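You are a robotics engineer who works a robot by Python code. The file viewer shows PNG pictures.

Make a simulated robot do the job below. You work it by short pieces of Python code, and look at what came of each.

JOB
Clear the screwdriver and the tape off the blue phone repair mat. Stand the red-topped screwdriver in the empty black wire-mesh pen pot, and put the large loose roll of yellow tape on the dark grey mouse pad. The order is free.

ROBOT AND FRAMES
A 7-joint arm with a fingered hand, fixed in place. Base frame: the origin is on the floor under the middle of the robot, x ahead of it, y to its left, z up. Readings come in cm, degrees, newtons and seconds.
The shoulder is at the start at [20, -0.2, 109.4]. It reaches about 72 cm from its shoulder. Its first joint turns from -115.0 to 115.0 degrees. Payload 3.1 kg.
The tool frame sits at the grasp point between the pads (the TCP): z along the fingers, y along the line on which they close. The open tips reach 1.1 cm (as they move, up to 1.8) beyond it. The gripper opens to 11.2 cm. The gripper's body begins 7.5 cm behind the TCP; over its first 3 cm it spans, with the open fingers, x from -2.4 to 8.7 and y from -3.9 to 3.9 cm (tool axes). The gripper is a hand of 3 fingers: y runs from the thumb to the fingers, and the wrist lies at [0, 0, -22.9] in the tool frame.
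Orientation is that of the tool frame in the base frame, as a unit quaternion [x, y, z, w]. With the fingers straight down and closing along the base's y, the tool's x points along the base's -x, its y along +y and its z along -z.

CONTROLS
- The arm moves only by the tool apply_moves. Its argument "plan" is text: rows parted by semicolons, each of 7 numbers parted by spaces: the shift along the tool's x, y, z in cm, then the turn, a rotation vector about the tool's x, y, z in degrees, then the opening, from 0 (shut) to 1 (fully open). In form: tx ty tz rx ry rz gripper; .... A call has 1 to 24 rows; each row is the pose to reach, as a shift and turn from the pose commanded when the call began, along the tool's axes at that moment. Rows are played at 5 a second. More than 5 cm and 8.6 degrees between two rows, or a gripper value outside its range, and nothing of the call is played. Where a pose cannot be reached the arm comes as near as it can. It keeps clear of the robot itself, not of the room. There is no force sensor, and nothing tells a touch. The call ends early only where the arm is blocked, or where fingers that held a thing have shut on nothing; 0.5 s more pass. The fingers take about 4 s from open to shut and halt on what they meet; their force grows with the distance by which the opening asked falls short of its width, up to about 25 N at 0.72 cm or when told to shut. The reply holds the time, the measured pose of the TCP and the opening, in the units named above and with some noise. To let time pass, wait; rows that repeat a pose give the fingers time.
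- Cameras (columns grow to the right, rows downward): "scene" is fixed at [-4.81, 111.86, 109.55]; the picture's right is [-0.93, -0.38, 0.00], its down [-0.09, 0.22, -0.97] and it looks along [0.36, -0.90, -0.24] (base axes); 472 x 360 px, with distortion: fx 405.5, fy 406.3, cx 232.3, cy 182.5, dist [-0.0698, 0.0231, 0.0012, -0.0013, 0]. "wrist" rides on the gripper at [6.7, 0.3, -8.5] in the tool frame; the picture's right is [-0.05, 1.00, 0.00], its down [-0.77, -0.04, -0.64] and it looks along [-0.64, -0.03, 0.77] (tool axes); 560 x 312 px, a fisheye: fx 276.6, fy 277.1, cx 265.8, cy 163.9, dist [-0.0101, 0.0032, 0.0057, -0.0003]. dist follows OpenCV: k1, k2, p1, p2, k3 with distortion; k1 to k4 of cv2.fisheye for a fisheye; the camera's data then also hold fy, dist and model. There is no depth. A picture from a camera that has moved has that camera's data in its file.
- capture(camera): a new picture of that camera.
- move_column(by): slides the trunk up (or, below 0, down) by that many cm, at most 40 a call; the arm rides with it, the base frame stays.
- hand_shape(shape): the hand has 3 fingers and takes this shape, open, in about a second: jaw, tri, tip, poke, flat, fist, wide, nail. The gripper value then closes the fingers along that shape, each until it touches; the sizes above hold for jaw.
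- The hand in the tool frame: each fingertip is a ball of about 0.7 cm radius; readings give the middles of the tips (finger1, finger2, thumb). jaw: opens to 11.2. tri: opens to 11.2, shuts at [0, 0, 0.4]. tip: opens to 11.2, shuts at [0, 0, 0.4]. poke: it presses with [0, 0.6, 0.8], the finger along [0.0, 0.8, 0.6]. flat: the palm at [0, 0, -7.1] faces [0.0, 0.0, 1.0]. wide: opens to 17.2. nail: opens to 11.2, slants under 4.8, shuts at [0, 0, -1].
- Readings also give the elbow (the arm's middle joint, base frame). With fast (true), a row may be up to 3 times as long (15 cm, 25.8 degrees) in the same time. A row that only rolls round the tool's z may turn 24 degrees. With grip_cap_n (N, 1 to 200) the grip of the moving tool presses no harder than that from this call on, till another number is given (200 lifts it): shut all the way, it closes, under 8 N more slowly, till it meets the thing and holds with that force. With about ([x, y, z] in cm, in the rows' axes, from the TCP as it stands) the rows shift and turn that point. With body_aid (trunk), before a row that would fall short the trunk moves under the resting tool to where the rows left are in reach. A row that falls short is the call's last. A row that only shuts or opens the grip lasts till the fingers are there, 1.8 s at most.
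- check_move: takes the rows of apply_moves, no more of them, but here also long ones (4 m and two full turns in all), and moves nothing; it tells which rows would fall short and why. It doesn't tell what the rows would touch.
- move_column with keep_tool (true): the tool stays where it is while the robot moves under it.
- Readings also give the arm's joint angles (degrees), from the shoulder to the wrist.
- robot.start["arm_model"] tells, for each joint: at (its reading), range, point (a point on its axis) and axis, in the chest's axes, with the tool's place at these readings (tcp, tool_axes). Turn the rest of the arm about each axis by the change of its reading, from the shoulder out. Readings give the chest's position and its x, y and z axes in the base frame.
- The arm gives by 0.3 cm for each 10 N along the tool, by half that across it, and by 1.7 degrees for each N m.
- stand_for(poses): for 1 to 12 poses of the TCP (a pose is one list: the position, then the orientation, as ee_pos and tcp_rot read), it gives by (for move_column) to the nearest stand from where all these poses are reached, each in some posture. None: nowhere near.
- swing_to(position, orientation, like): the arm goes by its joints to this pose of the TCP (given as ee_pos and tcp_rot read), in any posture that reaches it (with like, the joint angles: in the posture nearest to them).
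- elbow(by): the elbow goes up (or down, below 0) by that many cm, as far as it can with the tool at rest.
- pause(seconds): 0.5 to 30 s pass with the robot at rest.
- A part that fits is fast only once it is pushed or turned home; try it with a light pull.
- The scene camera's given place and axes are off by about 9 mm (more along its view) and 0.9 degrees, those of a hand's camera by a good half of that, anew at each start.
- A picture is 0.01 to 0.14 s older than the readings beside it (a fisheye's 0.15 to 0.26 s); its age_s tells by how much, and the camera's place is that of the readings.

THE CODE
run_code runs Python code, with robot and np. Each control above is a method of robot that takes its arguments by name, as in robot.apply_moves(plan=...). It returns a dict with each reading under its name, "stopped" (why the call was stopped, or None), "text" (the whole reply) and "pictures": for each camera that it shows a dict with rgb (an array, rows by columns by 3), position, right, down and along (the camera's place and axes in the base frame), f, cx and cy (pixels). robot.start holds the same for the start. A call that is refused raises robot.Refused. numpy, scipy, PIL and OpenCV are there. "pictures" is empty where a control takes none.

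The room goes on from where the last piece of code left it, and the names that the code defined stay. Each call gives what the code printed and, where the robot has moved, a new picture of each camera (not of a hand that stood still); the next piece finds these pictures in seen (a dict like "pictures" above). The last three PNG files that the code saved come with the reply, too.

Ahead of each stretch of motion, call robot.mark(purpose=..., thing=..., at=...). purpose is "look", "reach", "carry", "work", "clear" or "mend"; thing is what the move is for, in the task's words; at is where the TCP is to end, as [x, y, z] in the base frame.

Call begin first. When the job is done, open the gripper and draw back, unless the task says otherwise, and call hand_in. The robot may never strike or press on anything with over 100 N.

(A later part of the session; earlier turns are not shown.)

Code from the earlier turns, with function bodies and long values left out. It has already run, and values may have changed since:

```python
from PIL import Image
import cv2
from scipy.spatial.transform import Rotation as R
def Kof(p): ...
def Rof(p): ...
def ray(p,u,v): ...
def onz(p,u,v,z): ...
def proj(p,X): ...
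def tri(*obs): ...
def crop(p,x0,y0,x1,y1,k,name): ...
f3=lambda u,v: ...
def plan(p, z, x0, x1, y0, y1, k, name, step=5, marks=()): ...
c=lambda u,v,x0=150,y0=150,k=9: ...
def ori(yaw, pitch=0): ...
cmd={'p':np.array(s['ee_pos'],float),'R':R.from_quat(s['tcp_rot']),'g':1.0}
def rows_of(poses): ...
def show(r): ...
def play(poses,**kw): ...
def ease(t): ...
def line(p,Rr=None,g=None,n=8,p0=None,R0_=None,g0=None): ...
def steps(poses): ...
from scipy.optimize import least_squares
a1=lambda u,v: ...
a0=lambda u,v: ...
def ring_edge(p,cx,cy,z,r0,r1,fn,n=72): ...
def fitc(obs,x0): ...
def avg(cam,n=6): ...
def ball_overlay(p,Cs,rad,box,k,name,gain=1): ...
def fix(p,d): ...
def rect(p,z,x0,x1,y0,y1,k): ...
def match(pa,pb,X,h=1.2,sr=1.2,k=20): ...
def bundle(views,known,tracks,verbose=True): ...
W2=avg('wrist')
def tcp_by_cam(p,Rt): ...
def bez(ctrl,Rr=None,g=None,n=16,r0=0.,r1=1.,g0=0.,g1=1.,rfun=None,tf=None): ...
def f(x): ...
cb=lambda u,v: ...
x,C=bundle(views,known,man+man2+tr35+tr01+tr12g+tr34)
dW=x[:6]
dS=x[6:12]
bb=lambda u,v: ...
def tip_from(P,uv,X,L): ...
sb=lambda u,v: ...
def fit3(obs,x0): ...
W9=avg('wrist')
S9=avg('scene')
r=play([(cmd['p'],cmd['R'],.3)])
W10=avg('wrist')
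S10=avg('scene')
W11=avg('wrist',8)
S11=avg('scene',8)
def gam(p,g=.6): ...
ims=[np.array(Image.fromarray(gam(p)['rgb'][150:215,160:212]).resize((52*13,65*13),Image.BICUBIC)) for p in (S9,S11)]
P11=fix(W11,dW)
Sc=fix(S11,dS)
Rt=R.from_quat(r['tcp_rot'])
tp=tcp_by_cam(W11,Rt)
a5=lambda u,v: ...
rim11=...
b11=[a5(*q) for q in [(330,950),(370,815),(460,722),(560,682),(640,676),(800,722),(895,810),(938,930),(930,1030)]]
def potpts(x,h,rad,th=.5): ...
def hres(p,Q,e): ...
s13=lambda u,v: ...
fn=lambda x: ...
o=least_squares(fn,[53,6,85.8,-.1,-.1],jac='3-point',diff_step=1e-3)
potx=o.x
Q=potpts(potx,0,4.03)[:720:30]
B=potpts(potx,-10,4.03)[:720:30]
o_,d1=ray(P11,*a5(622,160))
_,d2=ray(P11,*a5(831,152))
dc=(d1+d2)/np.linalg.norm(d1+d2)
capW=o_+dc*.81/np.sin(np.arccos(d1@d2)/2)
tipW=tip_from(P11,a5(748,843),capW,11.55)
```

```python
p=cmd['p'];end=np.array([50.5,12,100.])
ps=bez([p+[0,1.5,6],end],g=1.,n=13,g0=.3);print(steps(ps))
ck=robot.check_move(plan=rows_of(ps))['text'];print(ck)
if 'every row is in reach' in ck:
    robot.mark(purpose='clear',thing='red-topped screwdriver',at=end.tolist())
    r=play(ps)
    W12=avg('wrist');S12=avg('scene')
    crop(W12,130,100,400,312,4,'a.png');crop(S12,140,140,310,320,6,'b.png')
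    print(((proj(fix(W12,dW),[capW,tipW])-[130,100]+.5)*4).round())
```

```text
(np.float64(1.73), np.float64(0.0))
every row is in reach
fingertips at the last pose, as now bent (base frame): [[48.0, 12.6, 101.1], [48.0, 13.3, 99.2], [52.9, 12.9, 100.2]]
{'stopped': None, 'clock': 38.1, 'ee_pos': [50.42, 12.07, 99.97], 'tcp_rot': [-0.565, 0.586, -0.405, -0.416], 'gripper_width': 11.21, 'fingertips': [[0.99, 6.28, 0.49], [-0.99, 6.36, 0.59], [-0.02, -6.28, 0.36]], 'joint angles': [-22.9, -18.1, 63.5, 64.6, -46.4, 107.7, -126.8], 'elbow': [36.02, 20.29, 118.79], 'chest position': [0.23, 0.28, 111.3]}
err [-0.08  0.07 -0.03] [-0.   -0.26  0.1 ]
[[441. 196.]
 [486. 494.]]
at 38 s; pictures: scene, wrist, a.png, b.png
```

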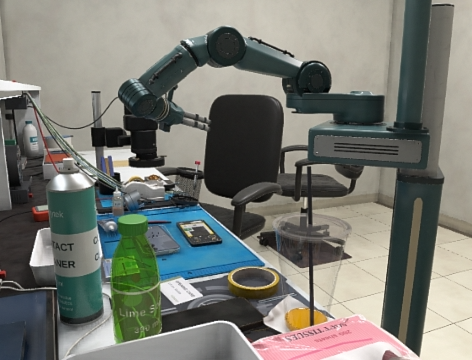

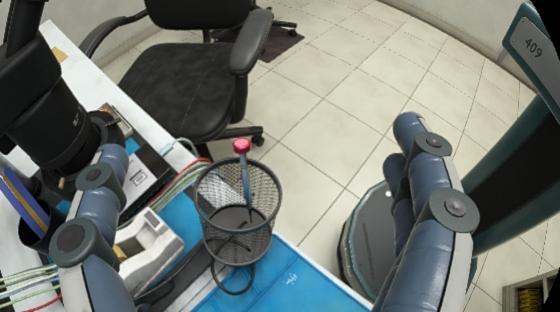

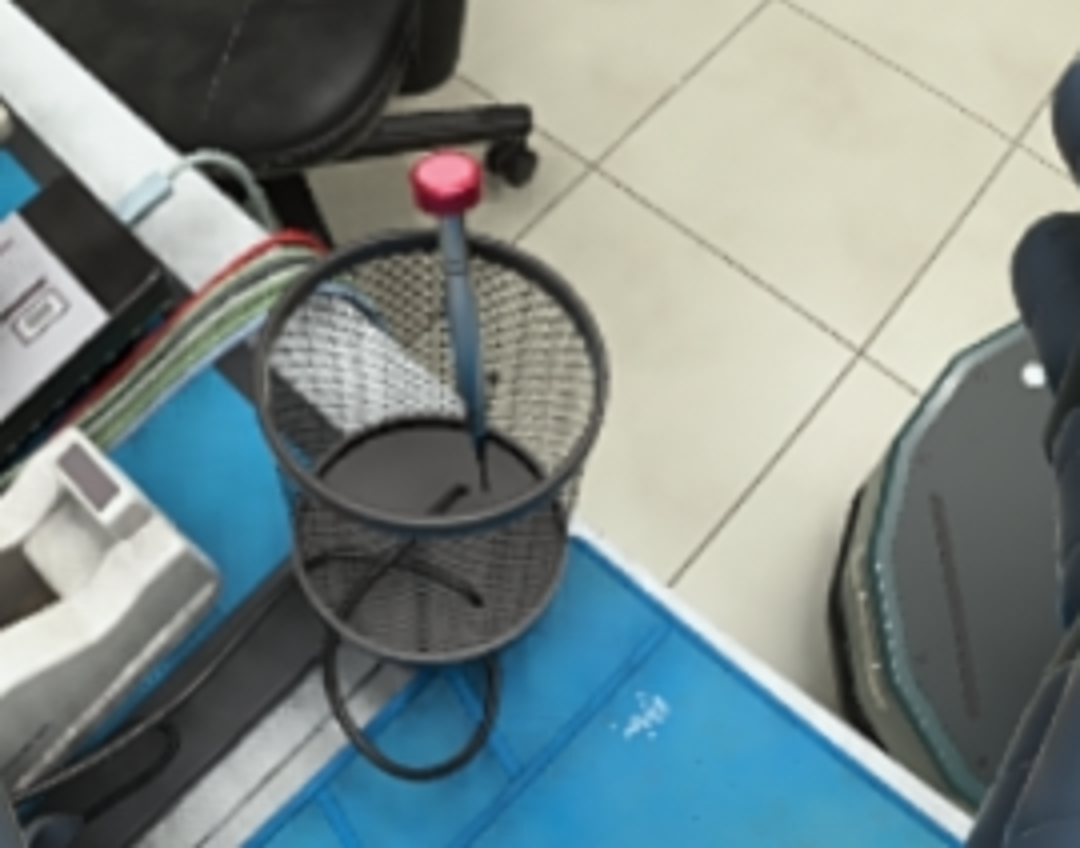

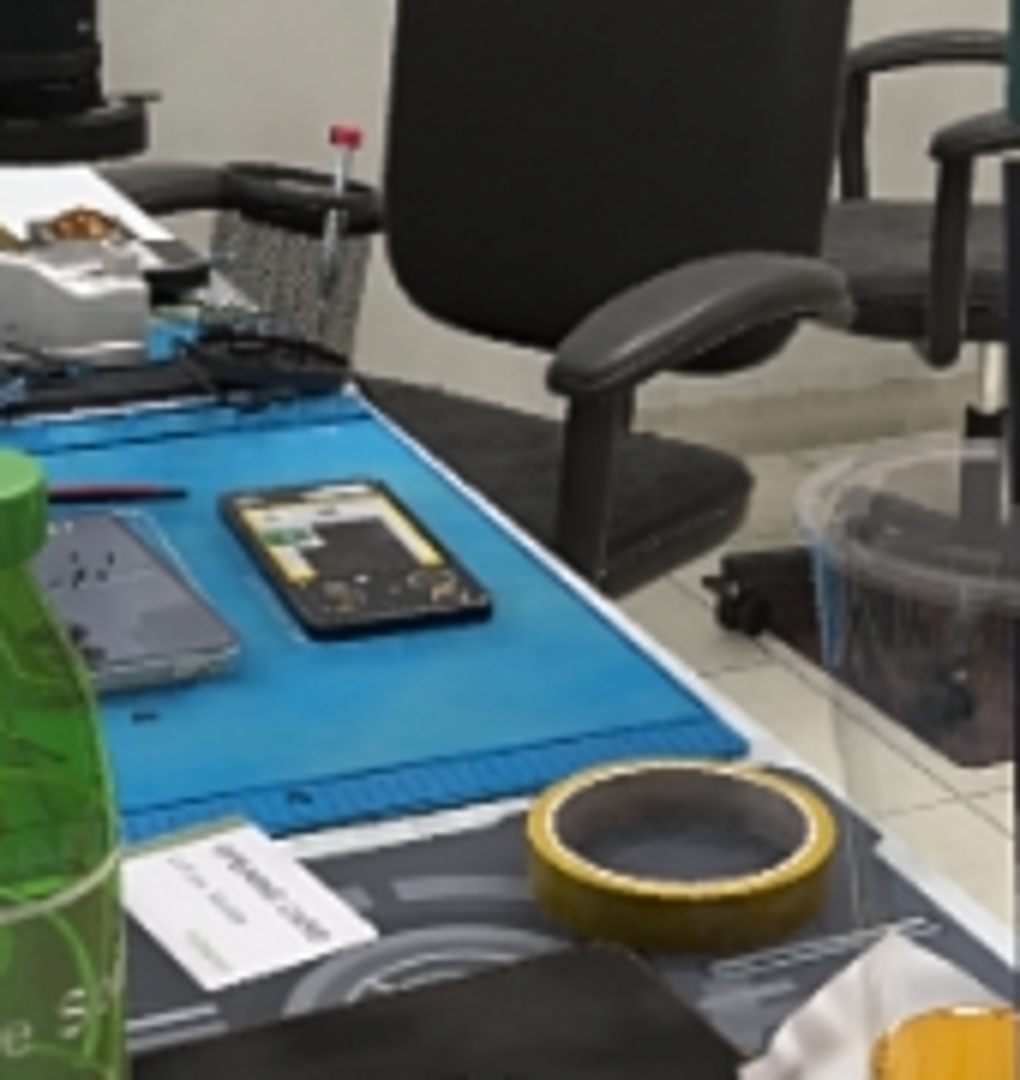

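```python
a4=lambda u,v:c(u,v,130,100,4)
P12=fix(W12,dW)
rim12=[a4(*q) for q in [(253,380),(275,305),(340,248),(420,229),(520,250),(590,315),(610,385),(590,460),(520,518),(430,535),(340,512),(275,455)]]
b12=[a4(*q) for q in [(291,545),(310,605),(365,652),(440,665),(520,637),(562,580),(569,530)]]
fn=lambda x:np.array(hres(P12,potpts(x,0,4.03),rim12)+hres(P12,potpts(x,-8.8,4.02),b12))
o=least_squares(fn,potx,jac='3-point',diff_step=1e-3);print(o.x.round(3),np.std(o.fun),'tilt',np.degrees(np.arctan(np.hypot(*o.x[3:]))))
robot.pause(seconds=2)
W13=avg('wrist');S13=avg('scene')
def redc(p):
    I=p['rgb'][125:165,220:265].astype(float);m=(I[...,0]-I[...,1])>50;return np.argwhere(m).mean(0).round(2),m.sum()
print(redc(W12),redc(W13))
Image.fromarray(np.hstack([np.array(Image.fromarray(gam(p)['rgb'][150:215,160:212]).resize((52*9,65*9),Image.BICUBIC)) for p in (S11,S12,S13)])).save('b.png')
Image.fromarray(np.hstack([np.array(Image.fromarray(p['rgb'][125:280,180:295]).resize((115*6,155*6),Image.BICUBIC)) for p in (W12,W13)])).save('a.png')
```

```text
[52.772  6.221 85.93  -0.14  -0.132] 0.39296817953743585 tilt 10.903686937752655
(array([19.69, 21.25]), np.int64(222)) (array([20.17, 20.88]), np.int64(223))
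at 40 s; pictures: scene, wrist, b.png, a.png
```

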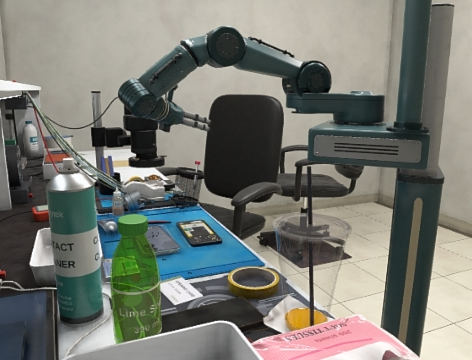

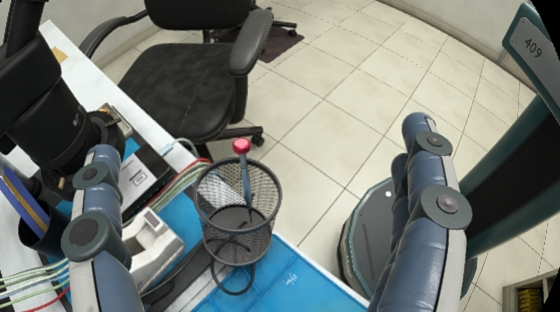

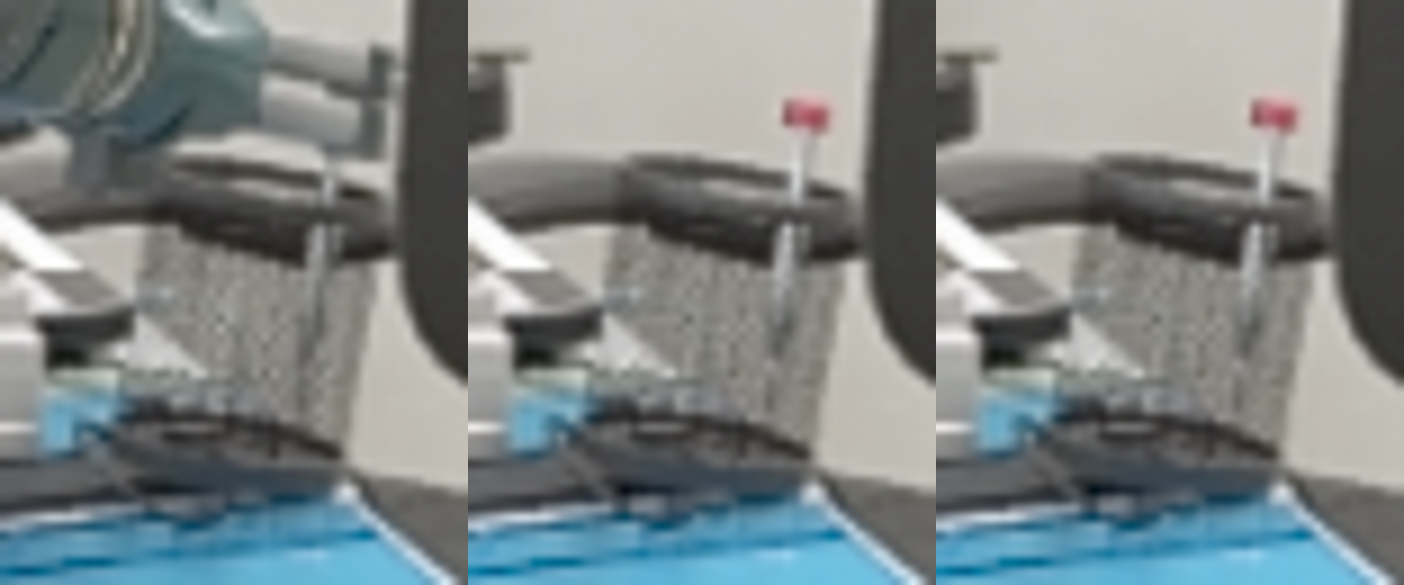

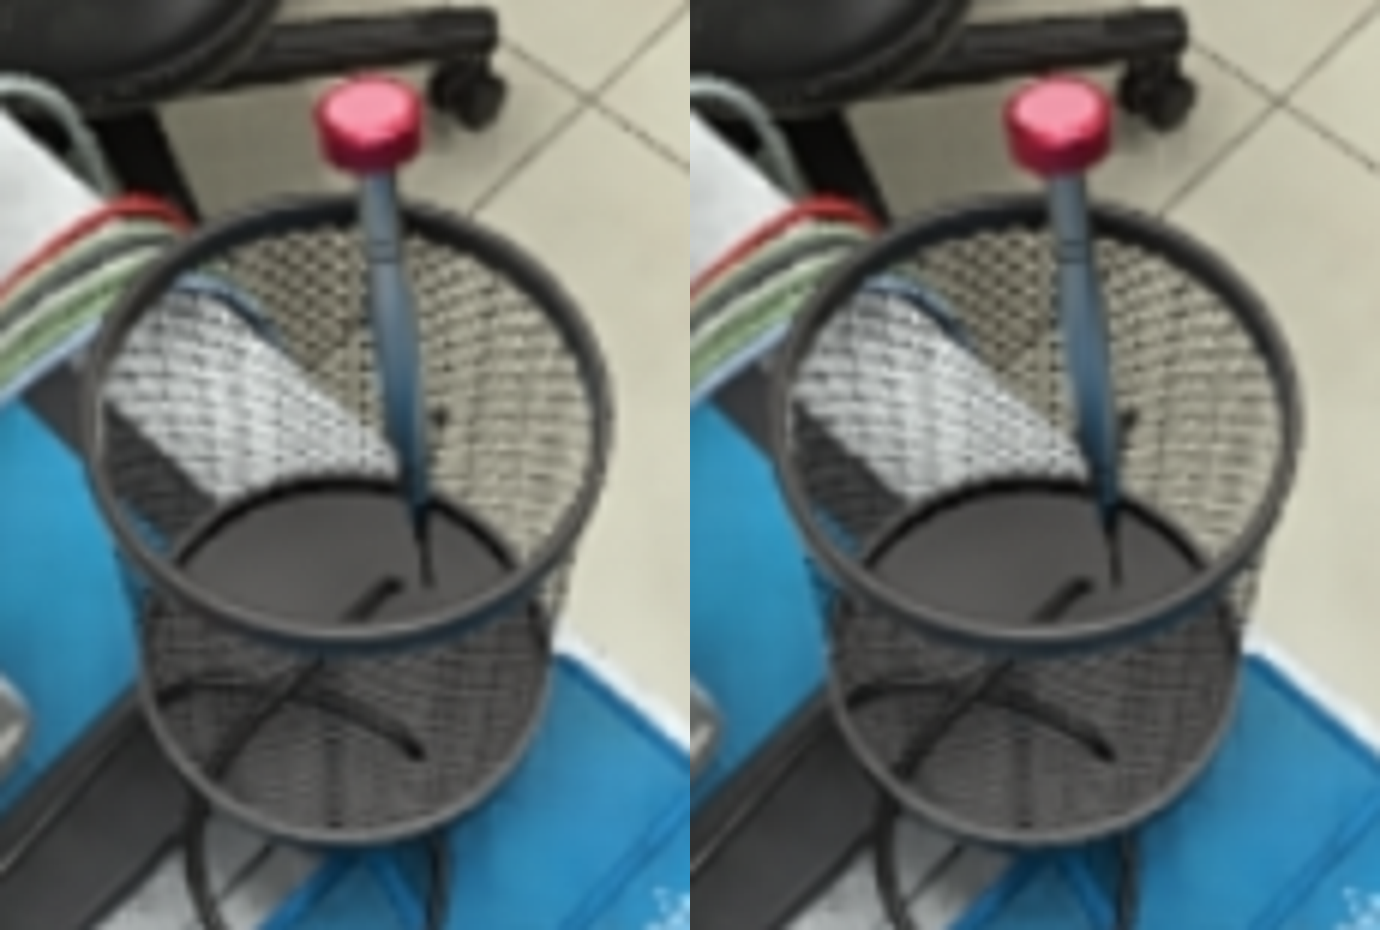

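```python
r=robot.pause(seconds=4);show(r)
W14=avg('wrist');print(redc(W12),redc(W13),redc(W14))
Image.fromarray(np.hstack([np.array(Image.fromarray(p['rgb'][125:280,180:295]).resize((115*6,155*6),Image.BICUBIC)) for p in (W13,W14)])).save('a.png')
```

```text
{'stopped': None, 'clock': 44.1, 'ee_pos': [50.42, 12.06, 99.96], 'tcp_rot': [-0.565, 0.586, -0.405, -0.416], 'gripper_width': 11.21, 'fingertips': [[0.99, 6.28, 0.49], [-0.99, 6.36, 0.59], [0.01, -6.41, 0.4]], 'joint angles': [-22.9, -18.1, 63.5, 64.6, -46.5, 107.7, -126.8], 'elbow': [36.02, 20.29, 118.79], 'chest position': [0.23, 0.28, 111.3]}
(array([19.69, 21.25]), np.int64(222)) (array([20.17, 20.88]), np.int64(223)) (array([20.22, 20.86]), np.int64(230))
at 44 s; pictures: scene, wrist, a.png
```

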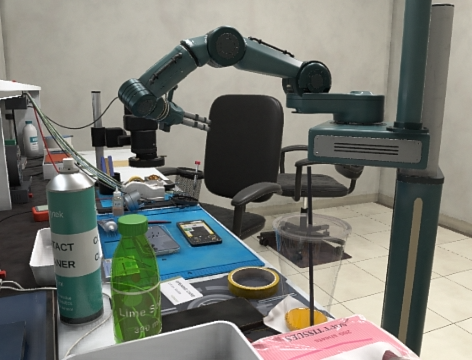

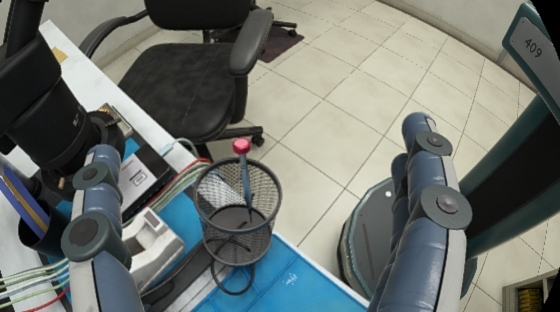

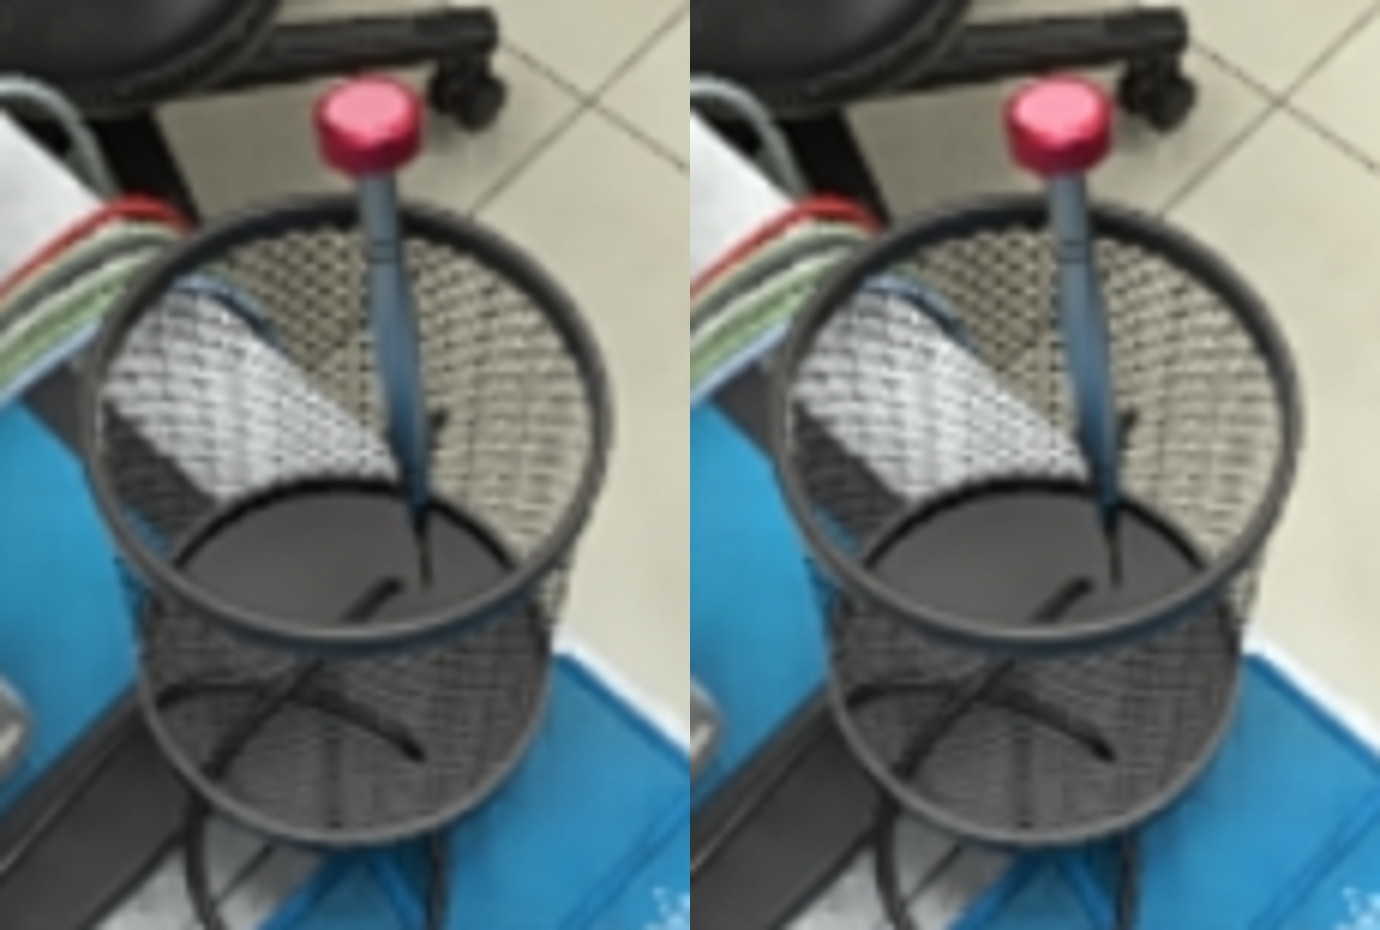

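Request:
hand_in()

```text
Handed in.
```

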